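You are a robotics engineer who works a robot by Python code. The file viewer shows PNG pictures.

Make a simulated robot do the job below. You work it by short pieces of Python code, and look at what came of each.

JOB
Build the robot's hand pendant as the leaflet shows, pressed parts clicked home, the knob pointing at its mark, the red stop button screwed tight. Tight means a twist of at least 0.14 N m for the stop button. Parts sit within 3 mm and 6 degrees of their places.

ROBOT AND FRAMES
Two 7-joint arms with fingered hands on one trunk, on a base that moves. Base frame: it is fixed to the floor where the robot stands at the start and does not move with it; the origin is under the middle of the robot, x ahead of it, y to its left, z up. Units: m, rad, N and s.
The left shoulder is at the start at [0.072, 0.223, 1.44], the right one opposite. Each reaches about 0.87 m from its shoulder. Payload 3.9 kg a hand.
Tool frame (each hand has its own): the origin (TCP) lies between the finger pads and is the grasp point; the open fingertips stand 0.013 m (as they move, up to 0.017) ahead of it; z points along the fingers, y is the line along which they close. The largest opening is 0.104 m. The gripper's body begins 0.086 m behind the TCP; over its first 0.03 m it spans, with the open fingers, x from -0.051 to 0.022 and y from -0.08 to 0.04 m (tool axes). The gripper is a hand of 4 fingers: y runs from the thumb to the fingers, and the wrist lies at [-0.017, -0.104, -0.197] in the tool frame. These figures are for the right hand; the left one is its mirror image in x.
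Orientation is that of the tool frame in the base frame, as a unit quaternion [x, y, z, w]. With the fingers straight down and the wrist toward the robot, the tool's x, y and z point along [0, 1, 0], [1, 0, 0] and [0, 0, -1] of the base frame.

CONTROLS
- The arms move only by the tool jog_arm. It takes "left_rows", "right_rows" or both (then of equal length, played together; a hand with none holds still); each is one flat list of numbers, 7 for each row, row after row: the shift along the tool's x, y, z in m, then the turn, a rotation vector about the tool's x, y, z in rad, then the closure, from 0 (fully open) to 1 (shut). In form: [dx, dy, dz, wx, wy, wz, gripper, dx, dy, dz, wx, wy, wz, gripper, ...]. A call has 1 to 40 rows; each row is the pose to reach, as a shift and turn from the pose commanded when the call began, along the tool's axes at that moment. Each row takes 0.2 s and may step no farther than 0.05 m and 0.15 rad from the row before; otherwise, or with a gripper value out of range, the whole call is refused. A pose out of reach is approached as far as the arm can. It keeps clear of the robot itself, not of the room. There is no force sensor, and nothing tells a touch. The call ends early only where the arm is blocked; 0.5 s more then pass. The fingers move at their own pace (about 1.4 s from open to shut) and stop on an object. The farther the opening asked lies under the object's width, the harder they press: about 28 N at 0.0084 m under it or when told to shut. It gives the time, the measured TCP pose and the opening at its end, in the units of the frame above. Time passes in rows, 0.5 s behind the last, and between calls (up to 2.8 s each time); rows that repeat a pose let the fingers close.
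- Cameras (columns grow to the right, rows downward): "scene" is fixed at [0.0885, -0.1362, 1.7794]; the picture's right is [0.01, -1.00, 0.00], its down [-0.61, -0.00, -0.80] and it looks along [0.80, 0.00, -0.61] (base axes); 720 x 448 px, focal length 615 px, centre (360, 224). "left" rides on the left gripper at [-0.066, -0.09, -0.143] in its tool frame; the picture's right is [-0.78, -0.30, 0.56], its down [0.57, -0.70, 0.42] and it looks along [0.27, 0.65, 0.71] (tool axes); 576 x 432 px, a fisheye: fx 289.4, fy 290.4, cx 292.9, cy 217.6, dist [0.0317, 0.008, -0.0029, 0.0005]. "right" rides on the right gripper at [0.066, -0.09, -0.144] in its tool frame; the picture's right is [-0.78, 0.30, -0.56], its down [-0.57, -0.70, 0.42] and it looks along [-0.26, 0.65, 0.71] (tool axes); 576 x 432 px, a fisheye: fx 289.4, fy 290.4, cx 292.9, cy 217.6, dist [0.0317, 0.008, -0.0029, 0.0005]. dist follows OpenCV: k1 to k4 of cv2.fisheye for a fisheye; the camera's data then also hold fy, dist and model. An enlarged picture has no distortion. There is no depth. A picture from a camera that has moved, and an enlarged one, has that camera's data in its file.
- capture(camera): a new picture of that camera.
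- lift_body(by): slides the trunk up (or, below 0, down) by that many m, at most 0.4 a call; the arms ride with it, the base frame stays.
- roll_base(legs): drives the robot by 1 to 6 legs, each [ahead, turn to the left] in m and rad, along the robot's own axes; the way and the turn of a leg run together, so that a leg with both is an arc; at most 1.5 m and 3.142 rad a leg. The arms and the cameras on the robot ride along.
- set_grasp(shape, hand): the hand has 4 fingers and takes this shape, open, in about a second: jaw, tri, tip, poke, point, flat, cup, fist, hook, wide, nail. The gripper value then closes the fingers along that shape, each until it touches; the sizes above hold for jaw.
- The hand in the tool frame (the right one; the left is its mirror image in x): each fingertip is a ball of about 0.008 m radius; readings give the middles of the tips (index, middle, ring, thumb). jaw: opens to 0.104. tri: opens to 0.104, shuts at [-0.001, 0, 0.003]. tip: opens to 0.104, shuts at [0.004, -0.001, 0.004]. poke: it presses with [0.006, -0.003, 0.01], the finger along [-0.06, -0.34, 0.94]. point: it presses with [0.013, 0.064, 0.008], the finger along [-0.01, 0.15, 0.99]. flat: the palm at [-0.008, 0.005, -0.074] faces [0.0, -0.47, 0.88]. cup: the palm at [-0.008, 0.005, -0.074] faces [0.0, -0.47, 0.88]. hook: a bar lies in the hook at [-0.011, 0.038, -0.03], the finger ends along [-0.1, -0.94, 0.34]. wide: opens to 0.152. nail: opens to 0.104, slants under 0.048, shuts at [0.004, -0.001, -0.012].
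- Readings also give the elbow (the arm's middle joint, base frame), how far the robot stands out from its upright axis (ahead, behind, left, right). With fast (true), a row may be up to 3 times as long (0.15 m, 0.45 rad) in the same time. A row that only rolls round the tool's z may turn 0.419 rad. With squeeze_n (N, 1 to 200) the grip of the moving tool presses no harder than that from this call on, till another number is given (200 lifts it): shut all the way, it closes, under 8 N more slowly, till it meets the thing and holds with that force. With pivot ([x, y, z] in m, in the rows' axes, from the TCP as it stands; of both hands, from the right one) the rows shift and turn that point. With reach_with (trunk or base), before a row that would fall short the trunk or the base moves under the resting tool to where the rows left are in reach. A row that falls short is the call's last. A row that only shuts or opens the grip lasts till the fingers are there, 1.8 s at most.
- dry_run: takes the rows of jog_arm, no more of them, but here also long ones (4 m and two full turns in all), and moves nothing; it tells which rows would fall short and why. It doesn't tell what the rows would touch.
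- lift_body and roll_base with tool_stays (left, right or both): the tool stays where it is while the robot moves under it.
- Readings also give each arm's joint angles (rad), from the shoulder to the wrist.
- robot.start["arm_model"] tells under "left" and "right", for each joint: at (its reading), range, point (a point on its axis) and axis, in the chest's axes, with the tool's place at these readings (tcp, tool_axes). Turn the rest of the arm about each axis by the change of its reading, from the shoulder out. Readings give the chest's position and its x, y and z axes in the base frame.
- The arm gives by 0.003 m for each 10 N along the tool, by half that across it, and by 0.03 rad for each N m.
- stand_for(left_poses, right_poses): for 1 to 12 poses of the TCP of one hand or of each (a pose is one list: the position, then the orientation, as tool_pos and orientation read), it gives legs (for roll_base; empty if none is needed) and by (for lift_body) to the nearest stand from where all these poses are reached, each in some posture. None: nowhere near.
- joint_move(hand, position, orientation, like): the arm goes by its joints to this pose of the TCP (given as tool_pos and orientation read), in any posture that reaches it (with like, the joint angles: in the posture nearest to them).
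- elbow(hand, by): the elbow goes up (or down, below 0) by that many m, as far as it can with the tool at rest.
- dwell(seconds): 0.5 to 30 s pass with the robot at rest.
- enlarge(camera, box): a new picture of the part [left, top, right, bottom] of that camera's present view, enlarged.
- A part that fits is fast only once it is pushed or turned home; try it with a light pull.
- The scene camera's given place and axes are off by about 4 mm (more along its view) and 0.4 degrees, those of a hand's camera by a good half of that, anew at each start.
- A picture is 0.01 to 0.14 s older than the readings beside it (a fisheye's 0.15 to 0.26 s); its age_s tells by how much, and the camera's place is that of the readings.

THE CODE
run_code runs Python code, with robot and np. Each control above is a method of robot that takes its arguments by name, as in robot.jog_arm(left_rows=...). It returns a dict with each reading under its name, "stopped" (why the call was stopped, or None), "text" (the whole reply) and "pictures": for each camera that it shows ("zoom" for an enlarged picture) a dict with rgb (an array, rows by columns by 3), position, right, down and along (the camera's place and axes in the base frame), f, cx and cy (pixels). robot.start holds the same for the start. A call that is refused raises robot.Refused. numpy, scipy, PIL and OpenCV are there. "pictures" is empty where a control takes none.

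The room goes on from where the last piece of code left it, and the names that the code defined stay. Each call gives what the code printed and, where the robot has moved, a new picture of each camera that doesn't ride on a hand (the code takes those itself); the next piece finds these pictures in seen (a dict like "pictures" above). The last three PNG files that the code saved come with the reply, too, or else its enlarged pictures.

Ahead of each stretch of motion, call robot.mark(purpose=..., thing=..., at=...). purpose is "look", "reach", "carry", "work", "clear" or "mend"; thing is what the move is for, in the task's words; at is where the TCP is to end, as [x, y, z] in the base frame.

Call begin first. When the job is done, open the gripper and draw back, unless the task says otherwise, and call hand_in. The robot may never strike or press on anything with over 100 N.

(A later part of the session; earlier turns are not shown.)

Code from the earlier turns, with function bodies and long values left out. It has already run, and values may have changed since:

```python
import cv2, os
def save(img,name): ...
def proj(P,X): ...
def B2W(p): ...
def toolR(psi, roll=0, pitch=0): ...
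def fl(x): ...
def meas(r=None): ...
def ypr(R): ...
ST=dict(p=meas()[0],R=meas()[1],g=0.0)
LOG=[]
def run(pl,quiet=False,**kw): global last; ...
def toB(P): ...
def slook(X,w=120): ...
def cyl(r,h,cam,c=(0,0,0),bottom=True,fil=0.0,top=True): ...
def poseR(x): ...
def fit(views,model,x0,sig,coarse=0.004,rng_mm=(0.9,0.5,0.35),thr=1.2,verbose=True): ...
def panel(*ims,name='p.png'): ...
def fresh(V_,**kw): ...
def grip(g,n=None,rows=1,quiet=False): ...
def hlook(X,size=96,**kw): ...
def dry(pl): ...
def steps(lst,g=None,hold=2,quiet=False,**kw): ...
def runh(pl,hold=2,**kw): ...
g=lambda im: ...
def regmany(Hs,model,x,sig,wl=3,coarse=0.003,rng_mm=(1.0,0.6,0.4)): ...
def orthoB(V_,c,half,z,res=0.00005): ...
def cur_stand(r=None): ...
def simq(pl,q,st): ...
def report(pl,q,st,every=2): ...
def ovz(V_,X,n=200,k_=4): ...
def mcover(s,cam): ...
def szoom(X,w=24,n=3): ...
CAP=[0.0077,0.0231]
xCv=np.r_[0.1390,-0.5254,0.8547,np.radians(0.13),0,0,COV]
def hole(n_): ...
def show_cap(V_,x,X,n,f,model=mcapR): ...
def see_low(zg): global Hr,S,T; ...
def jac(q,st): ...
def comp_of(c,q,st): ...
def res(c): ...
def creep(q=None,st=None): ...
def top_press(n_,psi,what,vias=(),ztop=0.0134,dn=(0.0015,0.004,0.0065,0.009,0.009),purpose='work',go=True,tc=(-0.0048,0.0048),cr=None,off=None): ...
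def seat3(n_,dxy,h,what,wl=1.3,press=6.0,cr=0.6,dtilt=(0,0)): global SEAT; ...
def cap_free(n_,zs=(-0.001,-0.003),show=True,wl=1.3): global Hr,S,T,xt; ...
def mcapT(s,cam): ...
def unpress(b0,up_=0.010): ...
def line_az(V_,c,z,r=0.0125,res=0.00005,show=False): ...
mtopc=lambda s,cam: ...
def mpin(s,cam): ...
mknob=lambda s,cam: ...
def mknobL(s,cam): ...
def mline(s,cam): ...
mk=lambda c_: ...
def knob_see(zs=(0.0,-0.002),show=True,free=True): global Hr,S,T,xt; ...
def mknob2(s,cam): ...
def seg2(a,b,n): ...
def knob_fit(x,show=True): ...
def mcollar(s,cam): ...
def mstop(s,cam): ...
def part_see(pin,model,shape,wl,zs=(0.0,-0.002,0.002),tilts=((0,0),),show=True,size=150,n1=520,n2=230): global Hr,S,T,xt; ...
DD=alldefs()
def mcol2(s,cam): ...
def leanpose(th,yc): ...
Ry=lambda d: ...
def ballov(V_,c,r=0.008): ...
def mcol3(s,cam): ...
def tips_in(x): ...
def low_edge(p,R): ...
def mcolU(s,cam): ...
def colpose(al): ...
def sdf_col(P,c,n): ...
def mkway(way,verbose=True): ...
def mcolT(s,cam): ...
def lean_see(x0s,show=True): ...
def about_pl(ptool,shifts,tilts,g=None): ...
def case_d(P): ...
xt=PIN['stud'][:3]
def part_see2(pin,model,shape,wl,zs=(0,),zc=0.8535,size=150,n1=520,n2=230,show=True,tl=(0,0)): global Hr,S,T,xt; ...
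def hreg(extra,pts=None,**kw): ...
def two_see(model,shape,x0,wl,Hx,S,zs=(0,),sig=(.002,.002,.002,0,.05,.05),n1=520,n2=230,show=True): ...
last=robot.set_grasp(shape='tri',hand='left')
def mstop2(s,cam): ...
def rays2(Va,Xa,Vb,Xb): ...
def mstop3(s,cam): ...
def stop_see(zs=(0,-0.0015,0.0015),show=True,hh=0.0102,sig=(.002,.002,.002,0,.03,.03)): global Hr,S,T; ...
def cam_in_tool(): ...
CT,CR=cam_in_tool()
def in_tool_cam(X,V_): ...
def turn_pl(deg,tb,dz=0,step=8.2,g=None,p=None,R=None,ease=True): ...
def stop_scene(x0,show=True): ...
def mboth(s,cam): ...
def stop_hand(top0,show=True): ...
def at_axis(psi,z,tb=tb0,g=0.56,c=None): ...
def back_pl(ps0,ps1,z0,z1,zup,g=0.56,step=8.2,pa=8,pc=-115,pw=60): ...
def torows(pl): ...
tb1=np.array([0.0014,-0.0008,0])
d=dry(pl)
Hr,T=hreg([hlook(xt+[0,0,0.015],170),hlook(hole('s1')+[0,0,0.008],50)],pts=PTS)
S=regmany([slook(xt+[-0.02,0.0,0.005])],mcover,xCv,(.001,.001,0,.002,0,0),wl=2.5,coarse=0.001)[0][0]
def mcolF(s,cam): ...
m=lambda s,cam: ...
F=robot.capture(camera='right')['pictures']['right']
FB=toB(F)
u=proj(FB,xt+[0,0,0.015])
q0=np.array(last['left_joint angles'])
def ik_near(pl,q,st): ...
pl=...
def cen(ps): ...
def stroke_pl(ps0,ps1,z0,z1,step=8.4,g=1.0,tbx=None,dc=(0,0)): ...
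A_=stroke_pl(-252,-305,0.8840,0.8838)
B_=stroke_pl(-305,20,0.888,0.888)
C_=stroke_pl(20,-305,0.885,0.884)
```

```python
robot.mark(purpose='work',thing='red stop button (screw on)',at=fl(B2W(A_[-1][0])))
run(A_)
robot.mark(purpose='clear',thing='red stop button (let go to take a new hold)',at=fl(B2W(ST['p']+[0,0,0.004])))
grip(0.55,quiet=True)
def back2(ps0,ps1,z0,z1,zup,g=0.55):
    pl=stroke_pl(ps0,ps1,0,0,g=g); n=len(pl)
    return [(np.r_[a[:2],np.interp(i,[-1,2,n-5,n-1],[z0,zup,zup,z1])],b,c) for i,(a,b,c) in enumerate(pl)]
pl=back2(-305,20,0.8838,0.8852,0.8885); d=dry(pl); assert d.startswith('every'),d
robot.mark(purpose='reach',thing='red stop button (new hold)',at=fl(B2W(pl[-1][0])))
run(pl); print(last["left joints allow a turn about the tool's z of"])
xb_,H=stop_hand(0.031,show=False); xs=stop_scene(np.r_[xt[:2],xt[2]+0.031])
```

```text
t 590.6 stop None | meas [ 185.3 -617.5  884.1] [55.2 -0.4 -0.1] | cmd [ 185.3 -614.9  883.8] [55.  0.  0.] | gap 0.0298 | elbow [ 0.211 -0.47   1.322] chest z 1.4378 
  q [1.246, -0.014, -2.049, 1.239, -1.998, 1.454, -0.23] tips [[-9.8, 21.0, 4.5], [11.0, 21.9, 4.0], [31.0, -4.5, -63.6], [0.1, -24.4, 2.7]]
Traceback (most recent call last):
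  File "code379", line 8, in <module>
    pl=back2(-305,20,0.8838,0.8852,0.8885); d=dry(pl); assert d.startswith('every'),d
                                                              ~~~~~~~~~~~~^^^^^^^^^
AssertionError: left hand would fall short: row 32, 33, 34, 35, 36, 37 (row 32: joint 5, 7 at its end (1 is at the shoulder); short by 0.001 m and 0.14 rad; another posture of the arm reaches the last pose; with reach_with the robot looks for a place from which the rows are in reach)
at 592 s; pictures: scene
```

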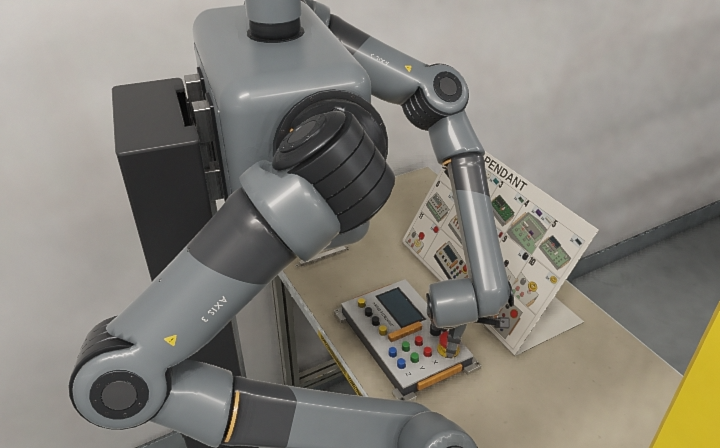

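```python
print(last["left joints allow a turn about the tool's z of"]); q0=np.array(last['left_joint angles'])
def back3(ps0,ps1,z0,z1,zup,g=0.55,pa=0,ra=0,pc=-100,pw=70,step=8.4):
    n=int(np.ceil(abs(ps1-ps0)/step))+1; w=np.ones(n); w[0]=w[-1]=0.5; u=np.cumsum(w)/w.sum(); out=[]
    for i,a in enumerate(u):
        z=np.interp(i,[-1,2,n-5,n-1],[z0,zup,zup,z1]); ps=ps0+(ps1-ps0)*a; b=0.5+0.5*np.cos(np.pi*np.clip((ps-pc)/pw,-1,1)); R=toolR(ps,ra*b,pa*b)
        out.append((np.r_[cen(ps),z+0.0004*abs(pa)*b]-R@tb1,R,g))
    return out
for pa,ra in ((0,0),(4,0),(-4,0),(0,3),(0,-3),(0,6),(0,-6)):
    pl=back3(-305,20,0.8838,0.8852,0.8885,pa=pa,ra=ra); print((pa,ra),dry(pl)[:110]); Q=report(pl,q0,cur_stand(),0)
    print('    then stroke:',dry(pl[1::3]+[pl[-1]]+C_[1::2])[:110])
```

```text
[1.571, -3.665]
(0, 0) left hand would fall short: row 32, 33, 34, 35, 36, 37 (row 32: joint 5, 7 at its end (1 is at the shoulder); 
rows 40 min leaf 0.076 wall 0.188 margin 0.03 maxerr 0.3740 maxdq 0.39 end [-1.12 -0.37 -0.23  1.68 -2.8  -0.02  1.92]
    then stroke: left hand would fall short: row 11, 12, 13, 19, 20, 21, 22, 23, 24, 25, 26, 27, 28, 29, 31, 32, 33, 34 (row 11
(4, 0) left hand would fall short: row 32, 33, 34, 35, 36, 37 (row 32: joint 5, 7 at its end (1 is at the shoulder); 
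rows 40 min leaf 0.076 wall 0.193 margin 0.03 maxerr 0.3740 maxdq 0.39 end [-1.12 -0.37 -0.23  1.68 -2.8  -0.02  1.92]
    then stroke: left hand would fall short: row 11, 12, 13, 19, 20, 21, 22, 23, 24, 25, 26, 27, 28, 29, 31, 32, 33, 34 (row 11
(-4, 0) every row is in reach
rows 40 min leaf 0.076 wall 0.182 margin 0.03 maxerr 0.3740 maxdq 0.41 end [-1.12 -0.37 -0.23  1.68 -2.8  -0.02  1.92]
    then stroke: left hand would fall short: row 19, 20, 21, 22, 23, 24, 25, 26, 27, 28, 29, 31, 32, 33, 34 (row 19: the arm wo
(0, 3) left hand would fall short: row 32, 33, 34, 35, 36, 37 (row 32: joint 5, 7 at its end (1 is at the shoulder); 
rows 40 min leaf 0.076 wall 0.187 margin 0.03 maxerr 0.3740 maxdq 0.39 end [-1.12 -0.37 -0.23  1.68 -2.8  -0.02  1.92]
    then stroke: left hand would fall short: row 11, 12, 13, 19, 20, 21, 22, 23, 24, 25, 26, 27, 28, 29, 31, 32, 33, 34 (row 11
(0, -3) left hand would fall short: row 32, 33, 34, 35, 36, 37 (row 32: joint 5, 7 at its end (1 is at the shoulder); 
rows 40 min leaf 0.076 wall 0.189 margin 0.03 maxerr 0.3740 maxdq 0.39 end [-1.12 -0.37 -0.23  1.68 -2.8  -0.02  1.92]
    then stroke: left hand would fall short: row 11, 12, 13, 19, 20, 21, 22, 23, 24, 25, 26, 27, 28, 29, 31, 32, 33, 34 (row 11
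(0, 6) left hand would fall short: row 32, 33, 34, 35, 36, 37 (row 32: the arm would meet the robot's body; short by 
rows 40 min leaf 0.076 wall 0.187 margin 0.03 maxerr 0.3740 maxdq 0.39 end [-1.12 -0.37 -0.23  1.68 -2.8  -0.02  1.92]
    then stroke: left hand would fall short: row 11, 12, 13, 19, 20, 21, 22, 23, 24, 25, 26, 27, 28, 29, 31, 32, 33, 34 (row 11
(0, -6) left hand would fall short: row 32, 33, 34, 35, 36, 37 (row 32: joint 5, 7 at its end (1 is at the shoulder); 
rows 40 min leaf 0.076 wall 0.187 margin 0.03 maxerr 0.3740 maxdq 0.39 end [-1.12 -0.37 -0.23  1.68 -2.8  -0.02  1.92]
    then stroke: left hand would fall short: row 11, 12, 13, 19, 20, 21, 22, 23, 24, 25, 26, 27, 28, 29, 31, 32, 33, 34 (row 11
at 592 s; pictures: scene
```

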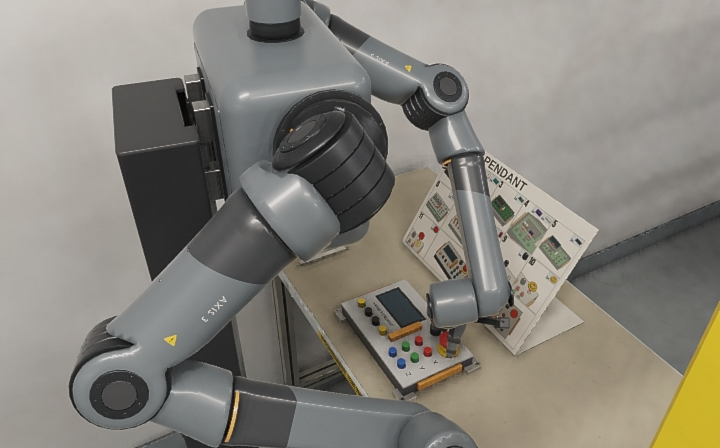

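```python
def cen(ps): return np.array([np.interp(-ps,[-20,60,150,250,310,380],[183.3,183.2,183.2,183.7,183.7,183.3]),np.interp(-ps,[-20,60,150,250,310,380],[-615.6,-615.0,-614.4,-614.3,-614.6,-615.2])])/1000
for a_,b_ in ((-110,-350),(-105,-380),(-95,-390)):
    pl=back3(-305,a_,0.8838,0.8852,0.8885); C_=stroke_pl(a_,b_,0.885,0.884); B2=back3(b_,a_,0.8838,0.8852,0.8885)
    print((a_,b_),dry(pl)[:110],'|',dry(pl[1::2]+[pl[-1]]+C_[1::2]+[C_[-1]])[:160]); Q=report(pl+C_+B2,q0,cur_stand(),6 if a_==-105 else 0)
```

```text
(-110, -350) every row is in reach | every row is in reach
rows 85 min leaf 0.074 wall 0.217 margin 0.33 maxerr 0.0000 maxdq 0.15 end [ 0.61  0.68 -1.41  1.44 -1.55  0.6   1.92]
(-105, -380) every row is in reach | every row is in reach
0 [ 0.185 -0.615  0.885] 59.0 [ 1.24 -0.01 -2.03  1.22 -1.97  1.47 -0.21] leaf 0.111 wall 0.346 err 0.0000 dq 0.03 [ 0.21 -0.47  1.32]
6 [ 0.185 -0.613  0.888] 109.0 [ 1.08  0.05 -1.82  0.96 -1.7   1.56  0.17] leaf 0.103 wall 0.345 err 0.0000 dq 0.07 [ 0.2  -0.44  1.29]
12 [ 0.183 -0.613  0.888] 159.0 [ 0.93  0.23 -1.6   0.94 -1.49  1.44  0.67] leaf 0.088 wall 0.344 err 0.0000 dq 0.09 [ 0.2  -0.38  1.27]
18 [ 0.182 -0.614  0.888] -151.0 [ 0.74  0.49 -1.44  1.2  -1.41  1.06  1.27] leaf 0.083 wall 0.277 err 0.0000 dq 0.11 [ 0.18 -0.29  1.25]
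24 [ 0.182 -0.615  0.885] -105.0 [ 0.61  0.69 -1.42  1.47 -1.61  0.54  2.04] leaf 0.103 wall 0.212 err 0.0000 dq 0.10 [ 0.16 -0.23  1.25]
30 [ 0.182 -0.614  0.885] -151.0 [ 0.74  0.49 -1.45  1.18 -1.4   1.05  1.26] leaf 0.082 wall 0.279 err 0.0000 dq 0.11 [ 0.18 -0.3   1.25]
36 [ 0.183 -0.613  0.885] 159.0 [ 0.93  0.22 -1.61  0.92 -1.48  1.43  0.66] leaf 0.086 wall 0.344 err 0.0000 dq 0.09 [ 0.2  -0.39  1.27]
42 [ 0.185 -0.613  0.884] 109.0 [ 1.07  0.04 -1.82  0.94 -1.69  1.55  0.16] leaf 0.101 wall 0.345 err 0.0000 dq 0.07 [ 0.2  -0.44  1.29]
48 [ 0.185 -0.615  0.884] 59.0 [ 1.24 -0.01 -2.04  1.21 -1.96  1.46 -0.21] leaf 0.110 wall 0.346 err 0.0000 dq 0.06 [ 0.21 -0.47  1.32]
54 [ 0.184 -0.616  0.884] 9.0 [ 1.44 -0.04 -2.25  1.54 -2.32  1.22 -0.45] leaf 0.105 wall 0.347 err 0.0000 dq 0.07 [ 0.22 -0.49  1.37]
60 [ 0.184 -0.617  0.887] -7.0 [ 1.51 -0.05 -2.31  1.64 -2.48  1.12 -0.5 ] leaf 0.107 wall 0.348 err 0.0000 dq 0.09 [ 0.22 -0.5   1.39]
66 [ 0.185 -0.615  0.888] 43.0 [ 1.31 -0.01 -2.1   1.34 -2.06  1.4  -0.3 ] leaf 0.108 wall 0.347 err 0.0000 dq 0.06 [ 0.21 -0.48  1.34]
72 [ 0.185 -0.614  0.888] 93.0 [ 1.13  0.03 -1.89  1.03 -1.77  1.55  0.03] leaf 0.125 wall 0.345 err 0.0000 dq 0.06 [ 0.2  -0.45  1.3 ]
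78 [ 0.184 -0.613  0.888] 142.0 [ 0.98  0.15 -1.68  0.91 -1.54  1.5   0.49] leaf 0.086 wall 0.344 err 0.0000 dq 0.09 [ 0.2  -0.41  1.27]
84 [ 0.182 -0.613  0.888] -168.0 [ 0.81  0.4  -1.49  1.1  -1.4   1.21  1.06] leaf 0.076 wall 0.308 err 0.0000 dq 0.10 [ 0.19 -0.33  1.26]
90 [ 0.182 -0.615  0.887] -118.0 [ 0.63  0.65 -1.41  1.4  -1.49  0.68  1.77] leaf 0.097 wall 0.225 err 0.0000 dq 0.14 [ 0.16 -0.24  1.25]
92 [ 0.182 -0.615  0.885] -105.0 [ 0.62  0.69 -1.43  1.47 -1.6   0.54  2.04] leaf 0.103 wall 0.212 err 0.0000 dq 0.10 [ 0.16 -0.23  1.25]
rows 93 min leaf 0.074 wall 0.212 margin 0.20 maxerr 0.0000 maxdq 0.17 end [ 0.62  0.69 -1.43  1.47 -1.6   0.54  2.04]
(-95, -390) every row is in reach | every row is in reach
rows 100 min leaf 0.074 wall 0.205 margin 0.12 maxerr 0.0000 maxdq 0.24 end [ 0.66  0.73 -1.5   1.53 -1.75  0.41  2.38]
at 592 s; pictures: scene
```

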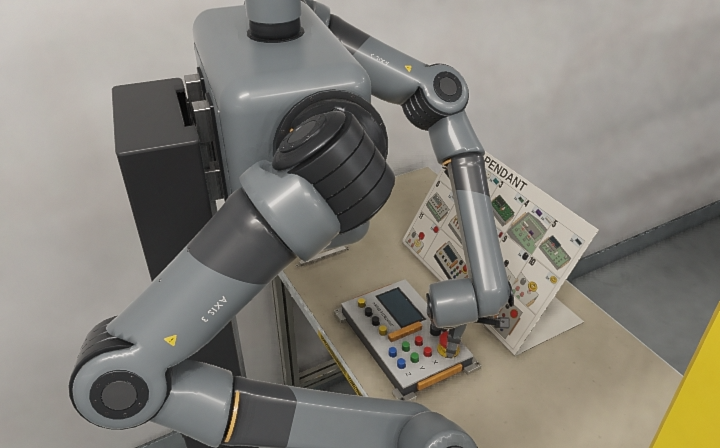

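```python
pl=back3(-305,-105,0.8838,0.8852,0.8885); d=dry(pl); assert d.startswith('every'),d
robot.mark(purpose='reach',thing='red stop button (new hold)',at=fl(B2W(pl[-1][0])))
runh(pl,hold=1); print(last["left joints allow a turn about the tool's z of"])
xb_,H=stop_hand(0.031)
```

```text
t 597.4 stop None | meas [ 181.3 -616.3  884.5] [-104.9   -0.    -0.2] | cmd [ 181.6 -615.1  885.2] [-105.    0.    0.] | gap 0.0471 | elbow [ 0.156 -0.229  1.248] chest z 1.4363 
  q [0.6, 0.695, -1.408, 1.47, -1.604, 0.546, 2.035] tips [[-9.8, 30.0, 3.7], [10.6, 31.1, 4.4], [29.8, -7.4, -54.9], [0.3, -32.8, 2.5]]
[5.061, -0.175]
[(107, [181.5, -614.7, 855.1], np.float64(30.2)), (107, [181.5, -614.7, 855.1], np.float64(30.2)), (107, [181.5, -614.7, 855.1], np.float64(30.2))]
 top in tool [-0.22 -1.62 -0.95]
at 597 s; pictures: scene, p.png
```

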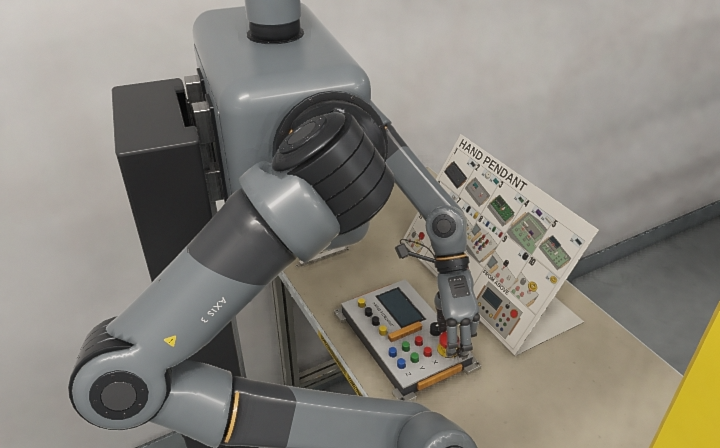

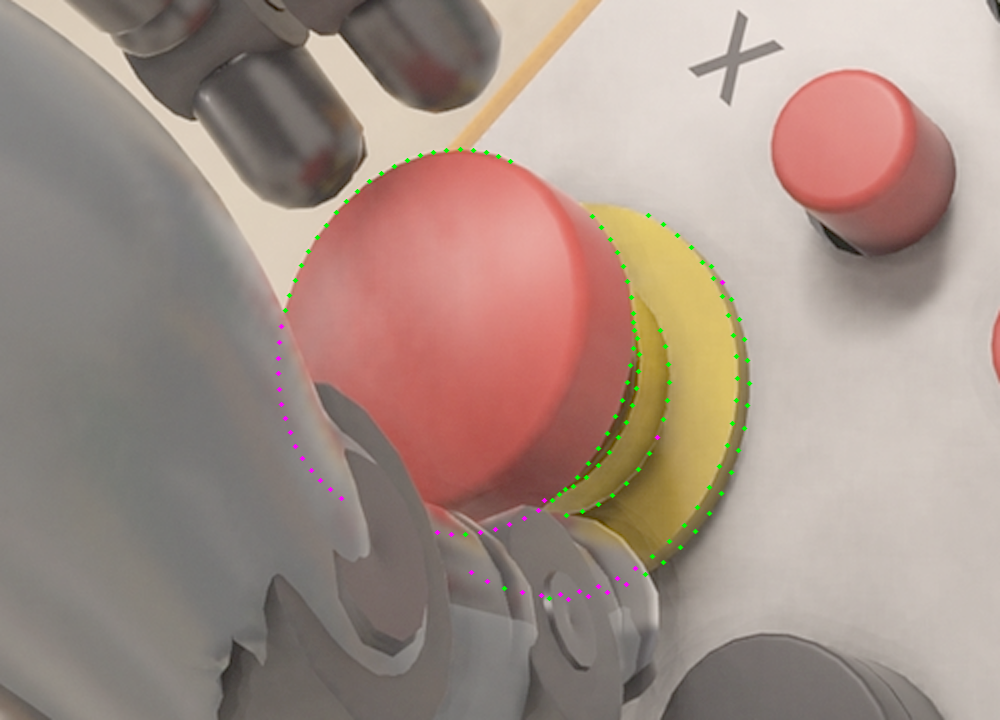

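```python
robot.mark(purpose='work',thing='red stop button (screw on)',at=fl(B2W(at_axis(-372,0.884,tb1,1,cen(-372))[0])))
run([at_axis(-105,0.8851,tb1,0.6,cen(-105)+[-0.0005,0.0005])],quiet=True); grip(1.0,12,quiet=True)
pl=stroke_pl(-105,-372,0.8851,0.8838,dc=(-0.5,0.5)); d=dry(pl); assert d.startswith('every'),d
runh(pl,hold=2); print(last["left joints allow a turn about the tool's z of"])
def full_see(top0,show=True):
    global Hr,T,S
    Hr,T=hreg([hlook(xt+[0,0,0.015],170)],pts=[(hole('zR')+[0.0,-0.02,0],170),(np.array([0.2,-0.64,0.8547]),120),(np.array([0.13,-0.64,0.8547]),150)])
    S=regmany([slook(xt+[-0.02,0.0,0.005])],mcover,xCv,(.001,.001,0,.002,0,0),wl=2.5,coarse=0.001)[0][0]
    xc_=two_see(mcolF,[],np.r_[xt,0,0,0],0.8,Hr[0],S,zs=(0,),sig=(.002,.002,.002,0,.01,.01),show=False)
    x=two_see(mstop3,[0.019,0.0103],np.r_[xt+[0,0,top0],0,0,0],0.8,Hr[0],S,zs=(0,-0.001,0.001),n1=460,n2=240,sig=(.002,.002,.002,0,.01,.01),show=show)
    print('top over collar foot %.2f'%((x[2]-xc_[2])*1000)); return x
def scene_rel(show=True):
    """button height from the scene camera, the board's shift taken from the red cap xR"""
    S=regmany([slook(xt+[-0.02,0.0,0.005])],mcover,xCv,(.001,.001,0,.002,0,0),wl=2.5,coarse=0.001)[0][0]; sh=[]
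    m=lambda s,cam:cyl(s[0],0.011,cam,c=(0,0,-0.011),fil=0.001,bottom=False)
    for n_ in('xR','xL'):
        h_=hole(n_); Q=fresh(S,wl=1.3); xx=fit([Q],m,np.r_[h_+[0,0,0.0129],0,0,0,CAP],[.002,.002,0,0,0,0,0,0],coarse=0.002,rng_mm=(1,0.6,0.4),verbose=False); sh.append((xx[:2]-h_[:2]))
    out=[]
    for z in (0.028,0.029,0.030,0.031):
        Q=[fresh(S,wl=0.8)]; x=fit(Q,mstop3,np.r_[xt[:2]+sh[0],xt[2]+z,0,0,0,0.019,0.0103],[.001,.001,0,0,0,0,0,0],coarse=0.0015,rng_mm=(1.2,0.8,0.5,0.4),verbose=False); out.append((int(Q[0]['ov'][-1][1].sum()),x,Q))
    out.sort(key=lambda t:-t[0]); n_,x,Q=out[0]; d=x[:3]-S['position']; a=d[:2]/np.linalg.norm(d[:2]); t=((xt[:2]+sh[0]-x[:2])@a)/np.linalg.norm(d[:2]); X=x[:3]+t*d
    print('board shift',(np.array(sh)*1000).round(2).tolist(),'button top',((X-xt)*1000).round(2),n_)
    if show: panel(ovz(Q[0],xt+[-0.008,0.005,0.012],330,3))
    return X
X=scene_rel(); xb_,H=stop_hand(0.030,show=False)
```

```text
t 607.0 stop None | meas [ 184.1 -618.4  883. ] [-12.1  -0.   -0.1] | cmd [ 183.8 -616.7  883.8] [-12.   0.   0.] | gap 0.0272 | elbow [ 0.237 -0.447  1.359] chest z 1.4351 
  q [1.37, 0.124, -2.194, 1.693, -2.663, 1.197, -0.702] tips [[-8.4, 21.2, 3.9], [10.2, 23.5, 4.2], [29.8, -3.9, -65.0], [0.8, -24.6, 2.9]]
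[0.349, -5.585]
fit [ 138.56 -524.45  854.7 ] deg [0.23 0.   0.  ] shape [159.8  249.7   23.9   54.8   60.11 112.15   8.55   8.     3.99] ['136/340 0.18mm']
board shift [[-0.49, 0.22], [-0.51, 0.31]] button top [-0.06 -0.15 30.25] 58
[(91, [184.8, -616.8, 853.8], np.float64(30.51)), (91, [184.8, -616.8, 853.8], np.float64(30.51)), (90, [184.7, -616.8, 853.9], np.float64(30.46))]
 top in tool [ 1.46  0.44 -1.08]
at 607 s; pictures: scene, p.png
```

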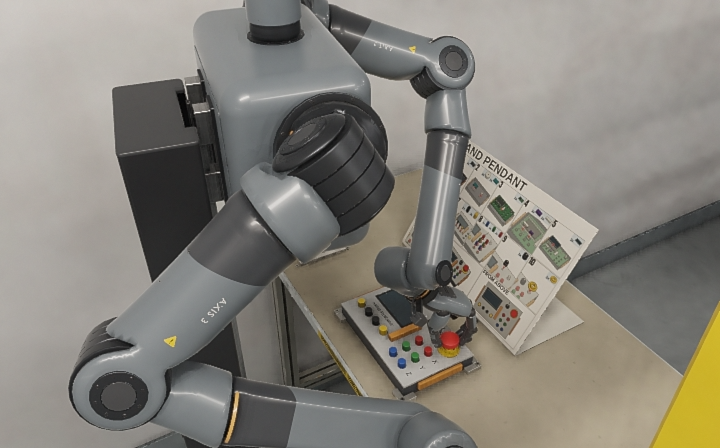

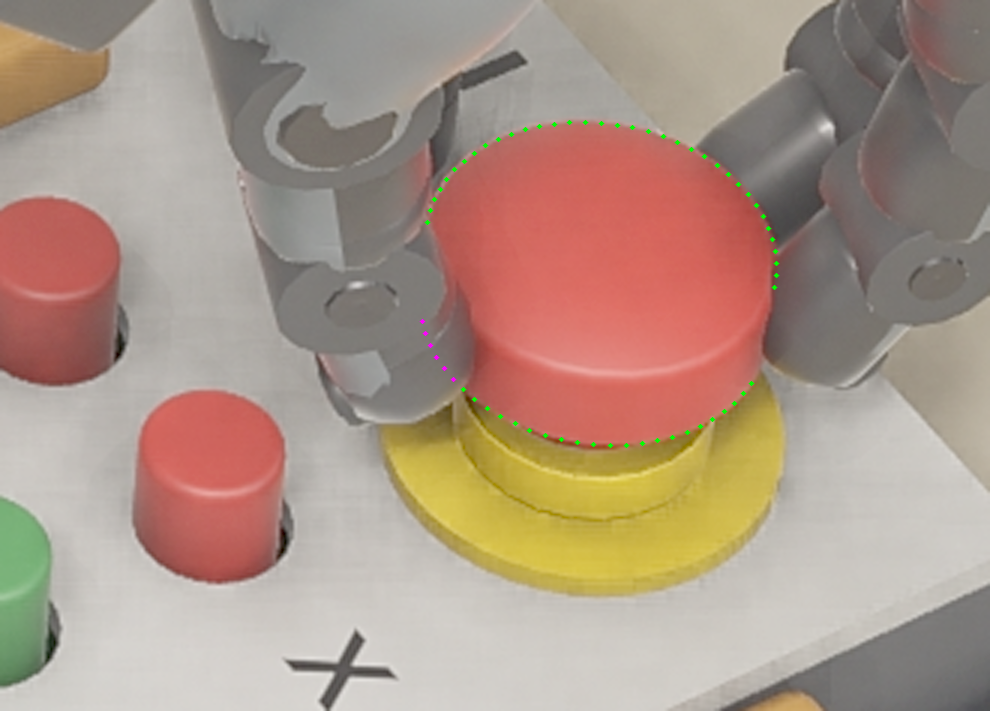

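```python
GAPS=[szoom(xt+[-0.004,-0.007,0.012],18,6)]
def regrip(ps0,z0,z1,sq=12,ps1=-105):
    robot.mark(purpose='clear',thing='red stop button (let go to take a new hold)',at=fl(B2W(ST['p']+[0,0,0.004])))
    grip(0.55,quiet=True)
    pl=back3(ps0,ps1,z0,z1,0.8885); d=dry(pl); assert d.startswith('every'),d
    pl[-1]=at_axis(ps1,z1,tb1,0.57,cen(ps1)+[-0.0005,0.0005])
    robot.mark(purpose='reach',thing='red stop button (new hold)',at=fl(B2W(pl[-1][0])))
    run(pl)
regrip(-372,0.8838,0.8845)
xb_,H=stop_hand(0.030,show=False)
```

```text
t 615.7 stop None | meas [ 182.8 -615.4  885.2] [-105.     0.1    0.1] | cmd [ 181.1 -614.6  884.5] [-105.    0.    0.] | gap 0.0442 | elbow [ 0.073 -0.233  1.194] chest z 1.435 
  q [0.253, 0.564, -0.944, 1.482, -1.934, 0.852, 1.948] tips [[-10.2, 29.4, 4.1], [11.0, 30.4, 4.3], [29.9, -6.6, -54.0], [0.1, -31.1, 3.0]]
[(94, [184.2, -614.6, 855.3], np.float64(29.54)), (93, [184.2, -614.6, 855.3], np.float64(29.55)), (93, [184.2, -614.6, 855.3], np.float64(29.54))]
 top in tool [ 2.02 -1.14  0.19]
at 616 s; pictures: scene, 1784_zoom.png, 1785_zoom.png, 1790_zoom.png
```

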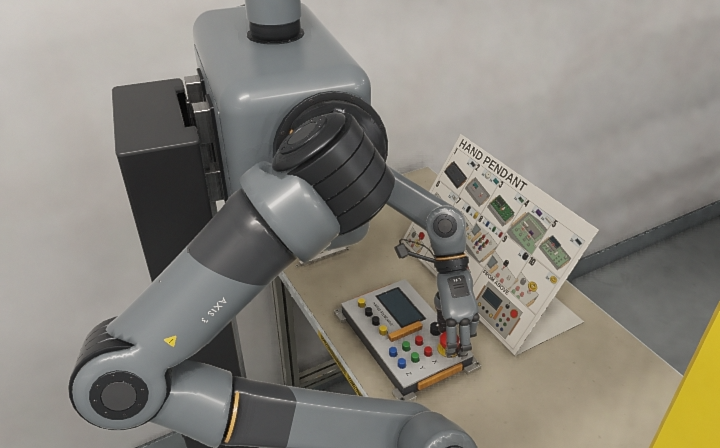

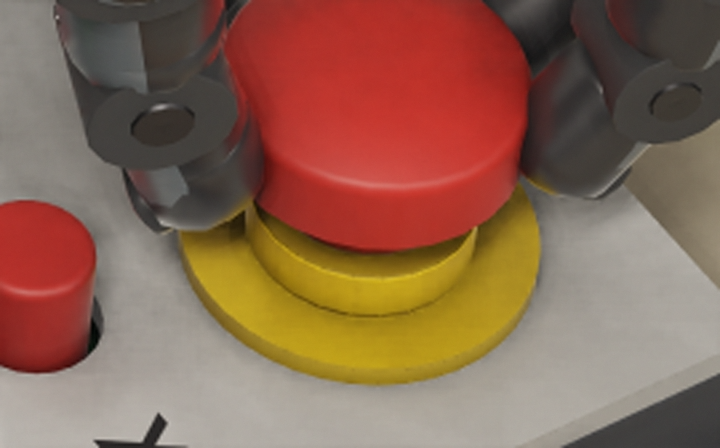

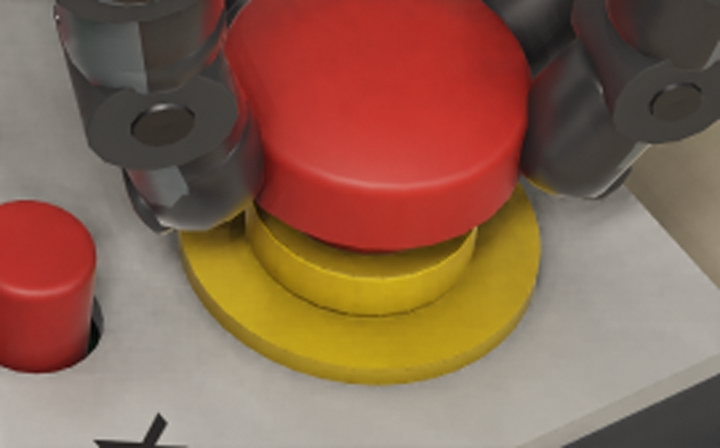

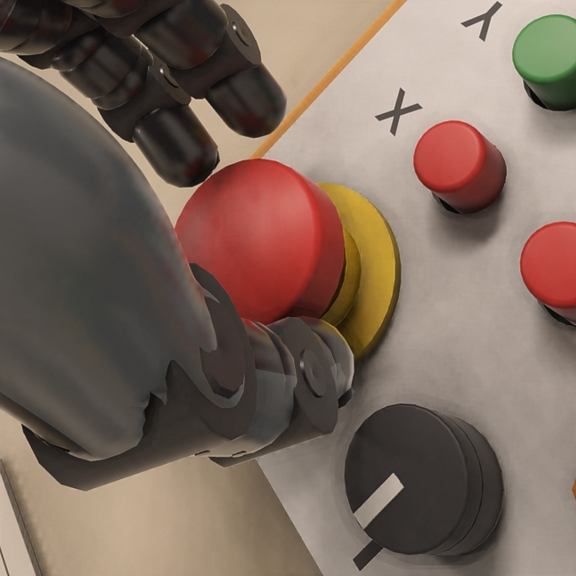

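```python
print(last["left joints allow a turn about the tool's z of"])
def do_stroke(ps1,z0,z1,sq,ps0=-105,dc=(0,0.3)):
    pl=stroke_pl(ps0,ps1,z0,z1,dc=dc); d=dry(pl); assert d.startswith('every'),d
    Q=report(pl,np.array(last['left_joint angles']),cur_stand(),0)
    robot.mark(purpose='work',thing='red stop button (screw on)',at=fl(B2W(pl[-1][0])))
    run([at_axis(ps0,z0,tb1,0.62,cen(ps0)+np.array(dc)/1000)],quiet=True); grip(1.0,sq,quiet=True)
    runh(pl,hold=2); print(last["left joints allow a turn about the tool's z of"])
for ps1 in (-372,-360,-350): print(ps1,dry(stroke_pl(-105,ps1,0.8838,0.8828))[:120])
report(stroke_pl(-105,-372,0.8838,0.8828),np.array(last['left_joint angles']),cur_stand(),6)
```

```text
[5.061, -0.873]
-372 every row is in reach
-360 every row is in reach
-350 every row is in reach
0 [ 0.182 -0.615  0.884] -109.0 [ 0.28  0.56 -0.95  1.45 -1.89  0.89  1.87] leaf 0.100 wall 0.220 err 0.0000 dq 0.08 [ 0.08 -0.24  1.19]
6 [ 0.182 -0.613  0.884] -159.0 [ 0.56  0.39 -1.12  1.14 -1.74  1.33  1.16] leaf 0.076 wall 0.291 err 0.0000 dq 0.11 [ 0.14 -0.31  1.21]
12 [ 0.183 -0.613  0.883] 151.0 [ 0.79  0.18 -1.35  0.92 -1.84  1.62  0.56] leaf 0.083 wall 0.345 err 0.0000 dq 0.10 [ 0.18 -0.39  1.24]
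18 [ 0.185 -0.613  0.883] 101.0 [ 0.94  0.08 -1.61  1.01 -2.03  1.7   0.05] leaf 0.111 wall 0.346 err 0.0000 dq 0.08 [ 0.19 -0.43  1.26]
24 [ 0.185 -0.615  0.883] 51.0 [ 1.1   0.09 -1.88  1.32 -2.26  1.58 -0.35] leaf 0.107 wall 0.347 err 0.0000 dq 0.06 [ 0.21 -0.44  1.29]
30 [ 0.184 -0.616  0.883] 1.0 [ 1.31  0.13 -2.13  1.64 -2.57  1.29 -0.65] leaf 0.106 wall 0.348 err 0.0000 dq 0.06 [ 0.23 -0.44  1.34]
32 [ 0.184 -0.617  0.883] -12.0 [ 1.37  0.13 -2.2   1.7  -2.67  1.19 -0.7 ] leaf 0.102 wall 0.349 err 0.0000 dq 0.03 [ 0.24 -0.45  1.36]
rows 33 min leaf 0.073 wall 0.220 margin 0.20 maxerr 0.0000 maxdq 0.14 end [ 1.37  0.13 -2.2   1.7  -2.67  1.19 -0.7 ]
at 616 s; pictures: scene
```

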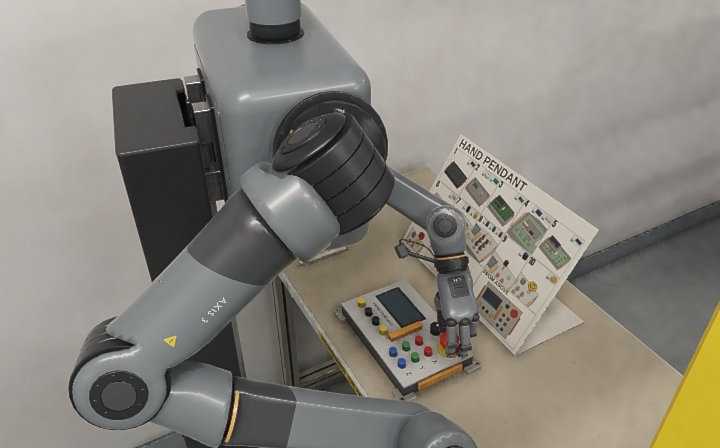

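```python
H3=H
do_stroke(-372,0.8838,0.8828,12)
X=scene_rel(show=False); xb_,H=stop_hand(0.0295,show=False)
GAPS.append(szoom(xt+[-0.004,-0.007,0.012],18,6)); panel(g(GAPS[-2]),g(GAPS[-1]))
```

```text
rows 33 min leaf 0.073 wall 0.219 margin 0.20 maxerr 0.0000 maxdq 0.14 end [ 1.37  0.13 -2.2   1.7  -2.67  1.19 -0.7 ]
t 624.8 stop None | meas [ 184.3 -618.   882.5] [-12.1   0.2   0.1] | cmd [ 183.8 -616.7  882.8] [-12.   0.   0.] | gap 0.0283 | elbow [ 0.236 -0.45   1.36 ] chest z 1.4367 
  q [1.367, 0.119, -2.197, 1.681, -2.66, 1.19, -0.705] tips [[-9.2, 20.2, 4.1], [10.9, 22.1, 4.1], [29.8, -5.8, -65.2], [1.1, -24.7, 3.5]]
[0.349, -5.585]
fit [ 137.53 -524.46  854.7 ] deg [0.22 0.   0.  ] shape [159.8  249.7   23.9   54.8   60.11 112.15   8.55   8.     3.99] ['126/340 0.16mm']
board shift [[0.07, 0.14], [-0.03, 0.22]] button top [ 0.45 -0.19 29.27] 55
[(84, [184.2, -615.8, 853.4], np.float64(30.01)), (84, [184.2, -615.8, 853.4], np.float64(30.01)), (84, [184.2, -615.8, 853.4], np.float64(30.02))]
 top in tool [ 2.42 -0.76 -0.79]
at 625 s; pictures: scene, p.png
```

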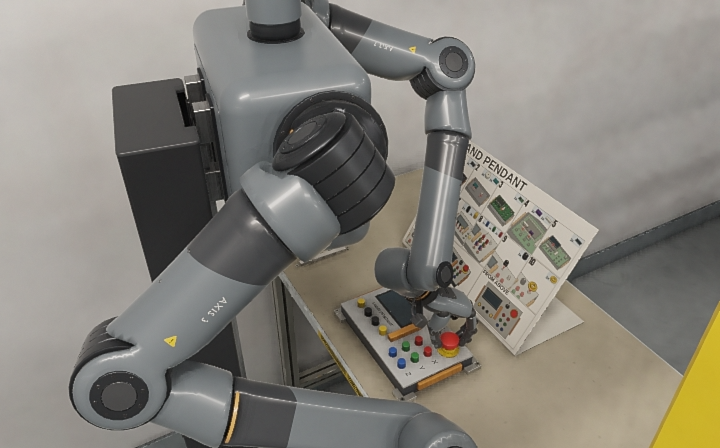

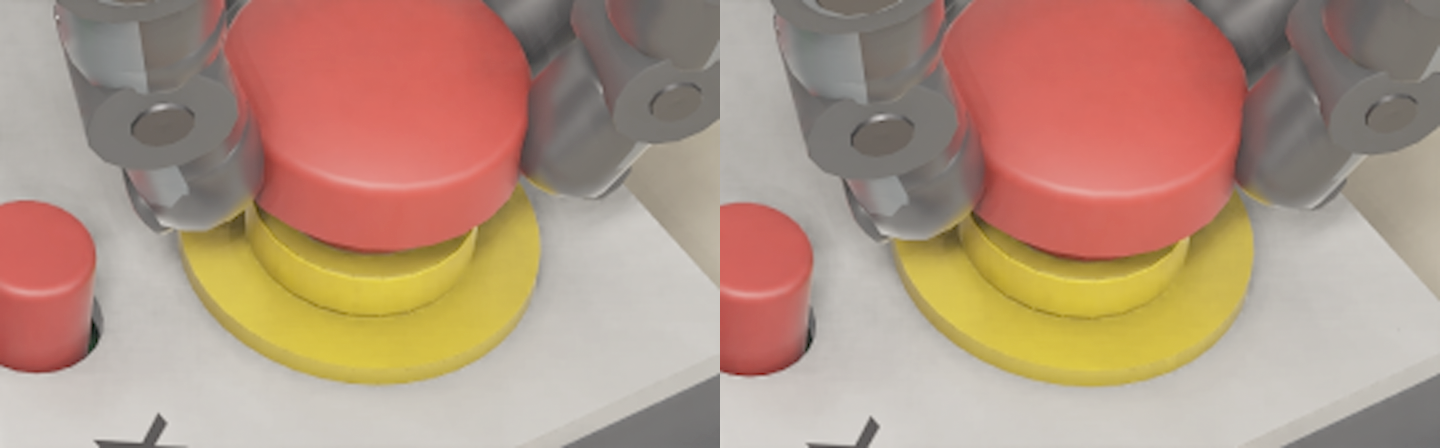

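```python
PT2=[(hole('zR')+[0.0,-0.02,0],170),(np.array([0.2,-0.64,0.8547]),120),(np.array([0.13,-0.645,0.8547]),150)]
def true_yaw(n=3):
    out=[]
    for i in range(n):
        Hs=[hlook(a,b) for a,b in PT2]; Q=[fresh(h,wl=2.5) for h in Hs]
        xx=fit(Q,mcover,xCv,[.003,.003,.002,.01,.003,.003]+[0]*(len(xCv)-6),coarse=0.003,rng_mm=(1.0,0.6,0.4,0.3),verbose=False)
        Sq=[fresh(slook(a,120),wl=2.5) for a in (xt+[-0.05,0.0,0],hole('s2')+[0.02,0,0])]; xs_=fit(Sq,mcover,xCv,[.001,.001,0,.004,0,0]+[0]*(len(xCv)-6),coarse=0.001,rng_mm=(1.0,0.6,0.4),verbose=False)
        V_=Hs[0]; Rt=poseR(xs_)@poseR(xx).T@np.c_[V_['right'],V_['down'],V_['along']]@CR.T
        out.append([ypr(Rt)[0],np.degrees(xs_[3]),sum(int(q['ov'][-1][1].sum()) for q in Q)])
    out=np.array(out); print('true heading',out[:,0].round(2),'cover yaw',out[:,1].round(2),out[:,2],'read',ypr(meas()[1]).round(2),'cmd',ypr(ST['R']).round(2)); return out[:,0].mean()
Y0=true_yaw(); Hfree=hlook(xt+[0,0,0.028],150); tips0=np.array(last['left_fingertips']); save(g(Hfree['rgb']),'a.png')
```

```text
true heading [-11.72 -11.73 -11.73] cover yaw [0.23 0.23 0.23] [139. 140. 137.] read [-12.09   0.24   0.08] cmd [-12.   0.   0.]
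at 625 s; pictures: a.png
```

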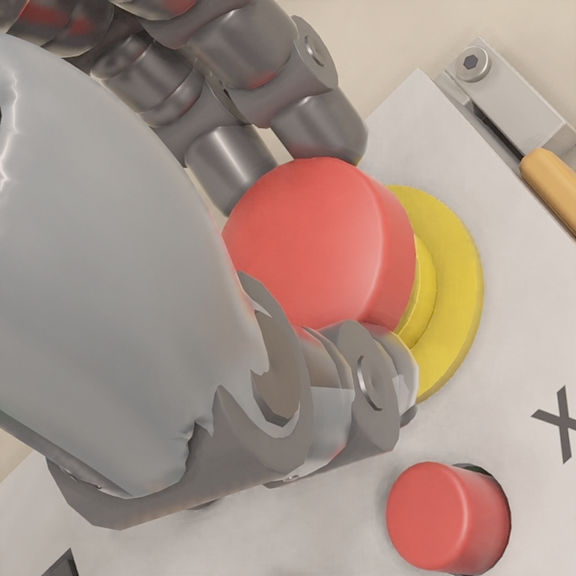

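```python
regrip(-372,0.8828,0.8830)
xb_,H=stop_hand(0.029,show=False); H4=H
do_stroke(-372,0.8828,0.8820,16)
Y1=true_yaw()
X=scene_rel(show=False); xb_,H=stop_hand(0.029,show=False)
GAPS.append(szoom(xt+[-0.004,-0.007,0.012],18,6)); panel(g(GAPS[-2]),g(GAPS[-1]))
Hld=hlook(xt+[0,0,0.028],150); panel(g(Hfree['rgb']),g(Hld['rgb']),name='a.png')
```

```text
t 633.2 stop None | meas [ 182.2 -615.6  882.6] [-104.9   -0.1    0.1] | cmd [ 181.1 -614.6  883. ] [-105.    0.    0.] | gap 0.0446 | elbow [ 0.069 -0.233  1.189] chest z 1.4363 
  q [0.25, 0.553, -0.937, 1.47, -1.937, 0.857, 1.943] tips [[-9.8, 30.4, 3.7], [11.2, 29.9, 4.1], [30.0, -6.7, -54.1], [-0.4, -30.3, 3.0]]
[(98, [183.4, -614.7, 853.3], np.float64(28.89)), (97, [183.4, -614.7, 853.3], np.float64(28.9)), (97, [183.4, -614.7, 853.3], np.float64(28.9))]
 top in tool [ 1.21 -1.25  0.56]
rows 33 min leaf 0.073 wall 0.220 margin 0.19 maxerr 0.0000 maxdq 0.14 end [ 1.36  0.13 -2.2   1.69 -2.67  1.19 -0.71]
t 642.6 stop None | meas [ 198.6 -615.4  882.6] [-11.8   0.6  -1.4] | cmd [ 183.8 -616.7  882. ] [-12.   0.   0.] | gap 0.0 | elbow [ 0.24  -0.449  1.363] chest z 1.4367 
  q [1.382, 0.12, -2.208, 1.676, -2.66, 1.194, -0.696] tips [[-7.9, 16.1, 6.6], [10.8, 1.3, 1.9], [30.1, -3.5, -63.5], [-6.1, 9.8, -5.0]]
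[0.349, -5.585]
true heading [-11.49 -11.49 -11.49] cover yaw [-0.14 -0.14 -0.14] [84. 85. 87.] read [-11.76   0.6   -1.37] cmd [-12.   0.   0.]
fit [ 137.99 -525.95  854.7 ] deg [-0.12  0.    0.  ] shape [159.8  249.7   23.9   54.8   60.11 112.15   8.55   8.     3.99] ['130/340 0.17mm']
board shift [[-0.36, -0.34], [-0.15, -0.22]] button top [ 0.03 -0.68 28.86] 56
[(112, [182.1, -618.9, 853.7], np.float64(28.81)), (112, [182.1, -618.9, 853.7], np.float64(28.81)), (112, [182.1, -618.9, 853.7], np.float64(28.8))]
 top in tool [ -7.15 -14.88  -0.84]
at 643 s; pictures: scene, p.png, a.png
```

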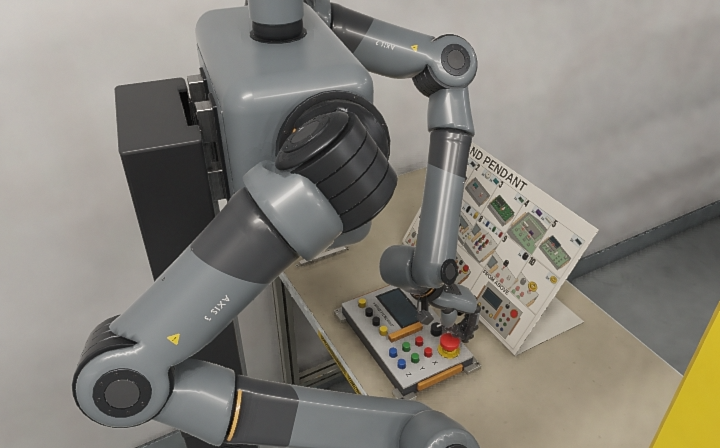

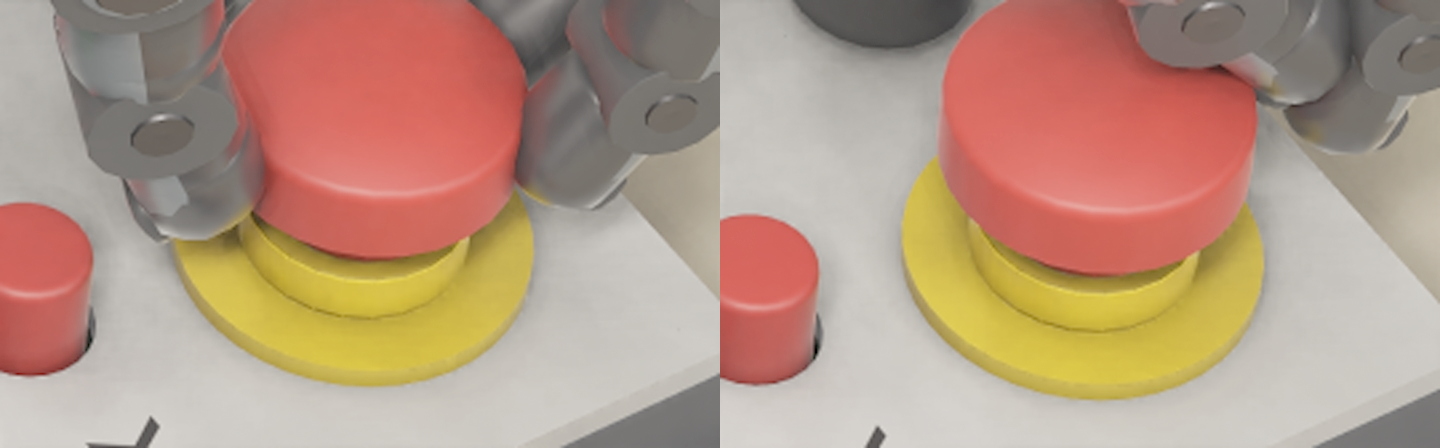

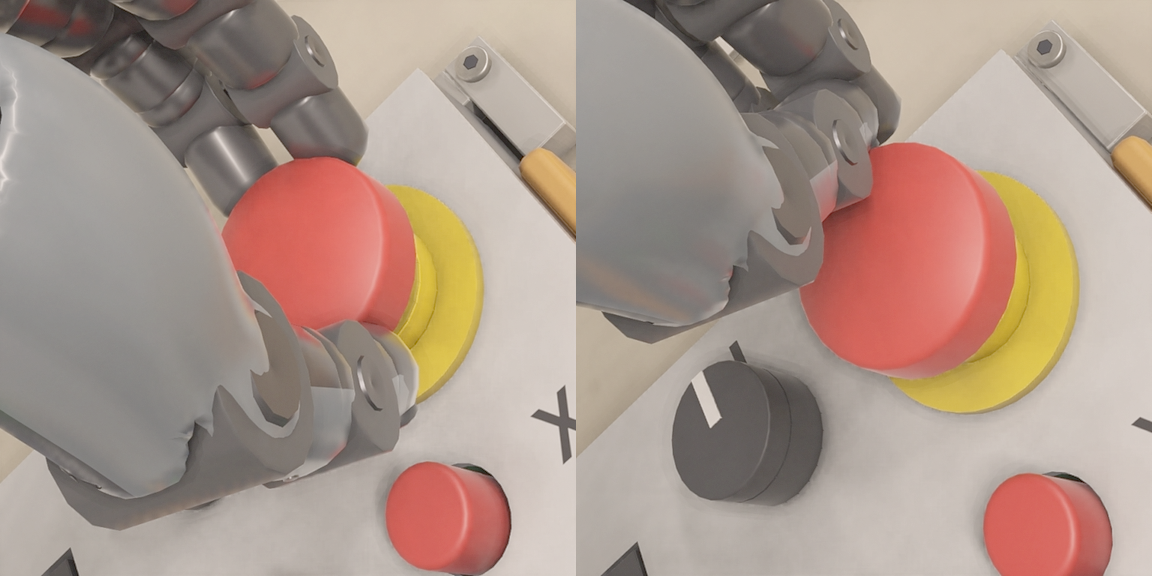

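```python
for st_,r_ in LOG[-7:]:
    print(r_['time_s'],r_['robot x, y, heading'],r_['chest position'],np.round(r_['chest axes'][2],4),r_['left_finger_gap'])
robot.mark(purpose='mend',thing='red stop button (fingers slipped off it when it came tight)',at=fl(B2W(ST['p']+[0.017,0.002,0.022])))
steps([[7,0.5,0],[14,1.2,0.8],[17,2,5],[18,2,13],[18,2,22]],hold=2)
r_=last; print(r_['time_s'],r_['robot x, y, heading'],r_['chest position'],np.round(r_['chest axes'][2],4))
X=scene_rel()
```

```text
617.5 [0.7946, 0.0174, -1.233] [0.7935, 0.016, 1.435] [-0.0003 -0.0001  1.    ] 0.0335
624.8 [0.7946, 0.0174, -1.233] [0.7944, 0.0152, 1.4367] [-0.0004 -0.0002  1.    ] 0.0283
626.1 [0.7946, 0.0174, -1.233] [0.7948, 0.0154, 1.4366] [-0.0001 -0.0001  1.    ] 0.0466
633.2 [0.7946, 0.0174, -1.233] [0.7948, 0.0164, 1.4363] [ 0.     -0.0001  1.    ] 0.0446
634.0 [0.7946, 0.0174, -1.233] [0.7948, 0.0164, 1.4363] [0. 0. 1.] 0.0389
635.3 [0.7946, 0.0174, -1.233] [0.7948, 0.0165, 1.4364] [0. 0. 1.] 0.0286
642.6 [0.7946, 0.0173, -1.233] [0.7979, 0.013, 1.4367] [ 0.0018 -0.0021  1.    ] 0.0
t 644.1 stop None | meas [ 202.1 -615.6  904. ] [-12.1   0.    0. ] | cmd [ 201.8 -614.7  904. ] [-12.   0.   0.] | gap 0.0 | elbow [ 0.248 -0.426  1.372] chest z 1.4358 
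  q [1.388, 0.22, -2.14, 1.747, -2.667, 1.19, -0.775] tips [[-8.2, 12.2, 5.9], [10.7, -1.9, 0.2], [30.1, -3.5, -63.5], [-3.8, 4.2, -2.8]]
644.1 [0.7946, 0.0174, -1.233] [0.7947, 0.0158, 1.4358] [ 0.     -0.0004  1.    ]
fit [ 137.95 -525.92  854.7 ] deg [-0.09  0.    0.  ] shape [159.8  249.7   23.9   54.8   60.11 112.15   8.55   8.     3.99] ['140/340 0.15mm']
board shift [[-0.52, -0.26], [-0.47, -0.18]] button top [-0.11 -0.61 28.97] 64
at 644 s; pictures: scene, p.png
```

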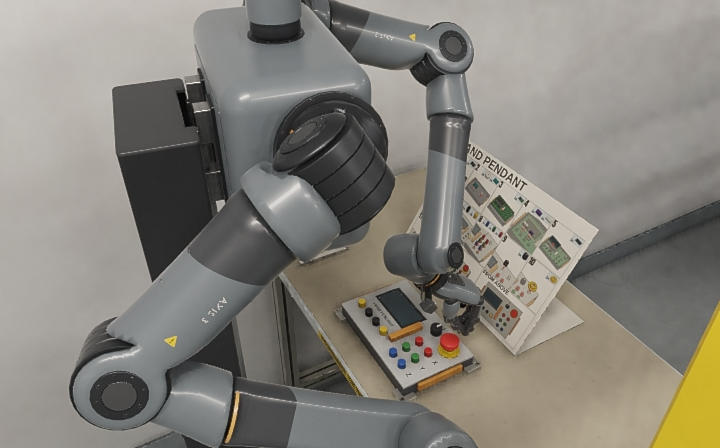

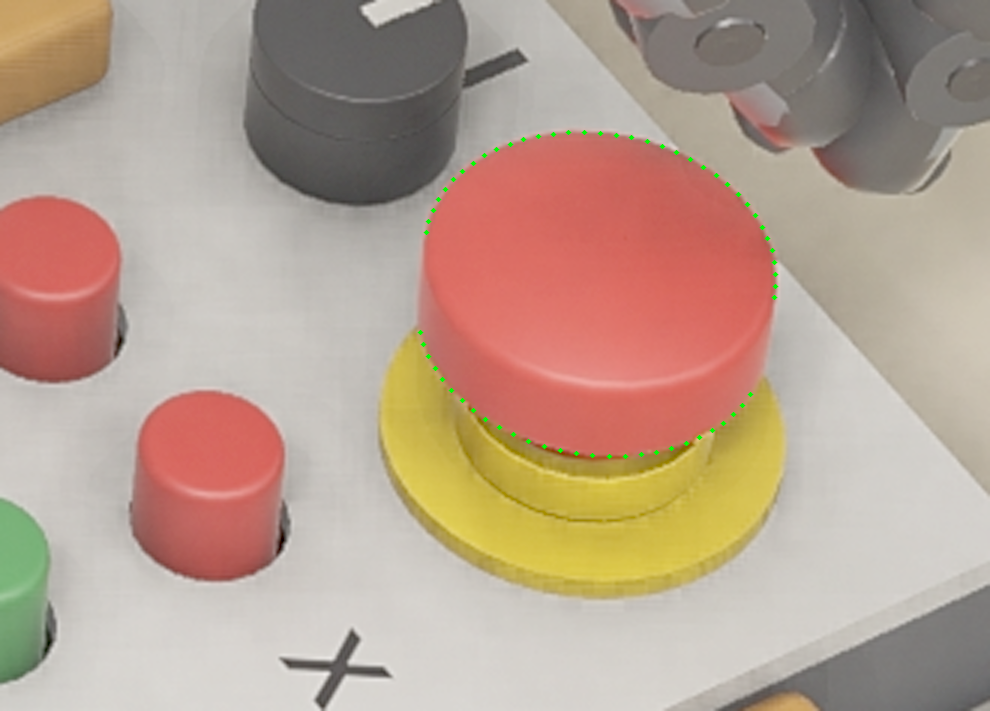

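```python
def havg(X,size,n=8):
    Hs=[hlook(X,size) for _ in range(n)]; H=dict(Hs[0]); H['rgb']=np.mean([h['rgb'].astype(np.float32) for h in Hs],0); return H
def savg(X,w,n=8):
    Hs=[slook(X,w) for _ in range(n)]; H=dict(Hs[0]); H['rgb']=np.mean([h['rgb'].astype(np.float32) for h in Hs],0); return H
def hp(im,s1=1.5,s2=25,k_=25):
    a=im.astype(np.float32).sum(2)/3; a=cv2.GaussianBlur(a,(0,0),s1)-cv2.GaussianBlur(a,(0,0),s2); return np.repeat(np.clip(128+k_*a,0,255).astype(np.uint8)[...,None],3,2)
xb_,H=stop_hand(0.029,show=False)
Ha=havg(xb_[:3]+[0,0,0.029],90); Oh=orthoB(Ha,xb_[:2],(0.021,0.021),xb_[2]+xb_[6],res=0.00006)
Sa=savg(xt+[0,0,0.029],44,12); Os=orthoB(Sa,xt[:2]+[-0.0005,-0.0017],(0.021,0.021),xt[2]+0.029,res=0.00006)
panel(hp(Oh,2,30),hp(Os,3,30))
```

```text
[(114, [184.0, -618.0, 854.9], np.float64(29.13)), (114, [184.0, -618.0, 854.9], np.float64(29.13)), (114, [184.0, -618.0, 854.9], np.float64(29.14))]
 top in tool [ -6.03 -16.87  20.23]
at 644 s; pictures: p.png
```

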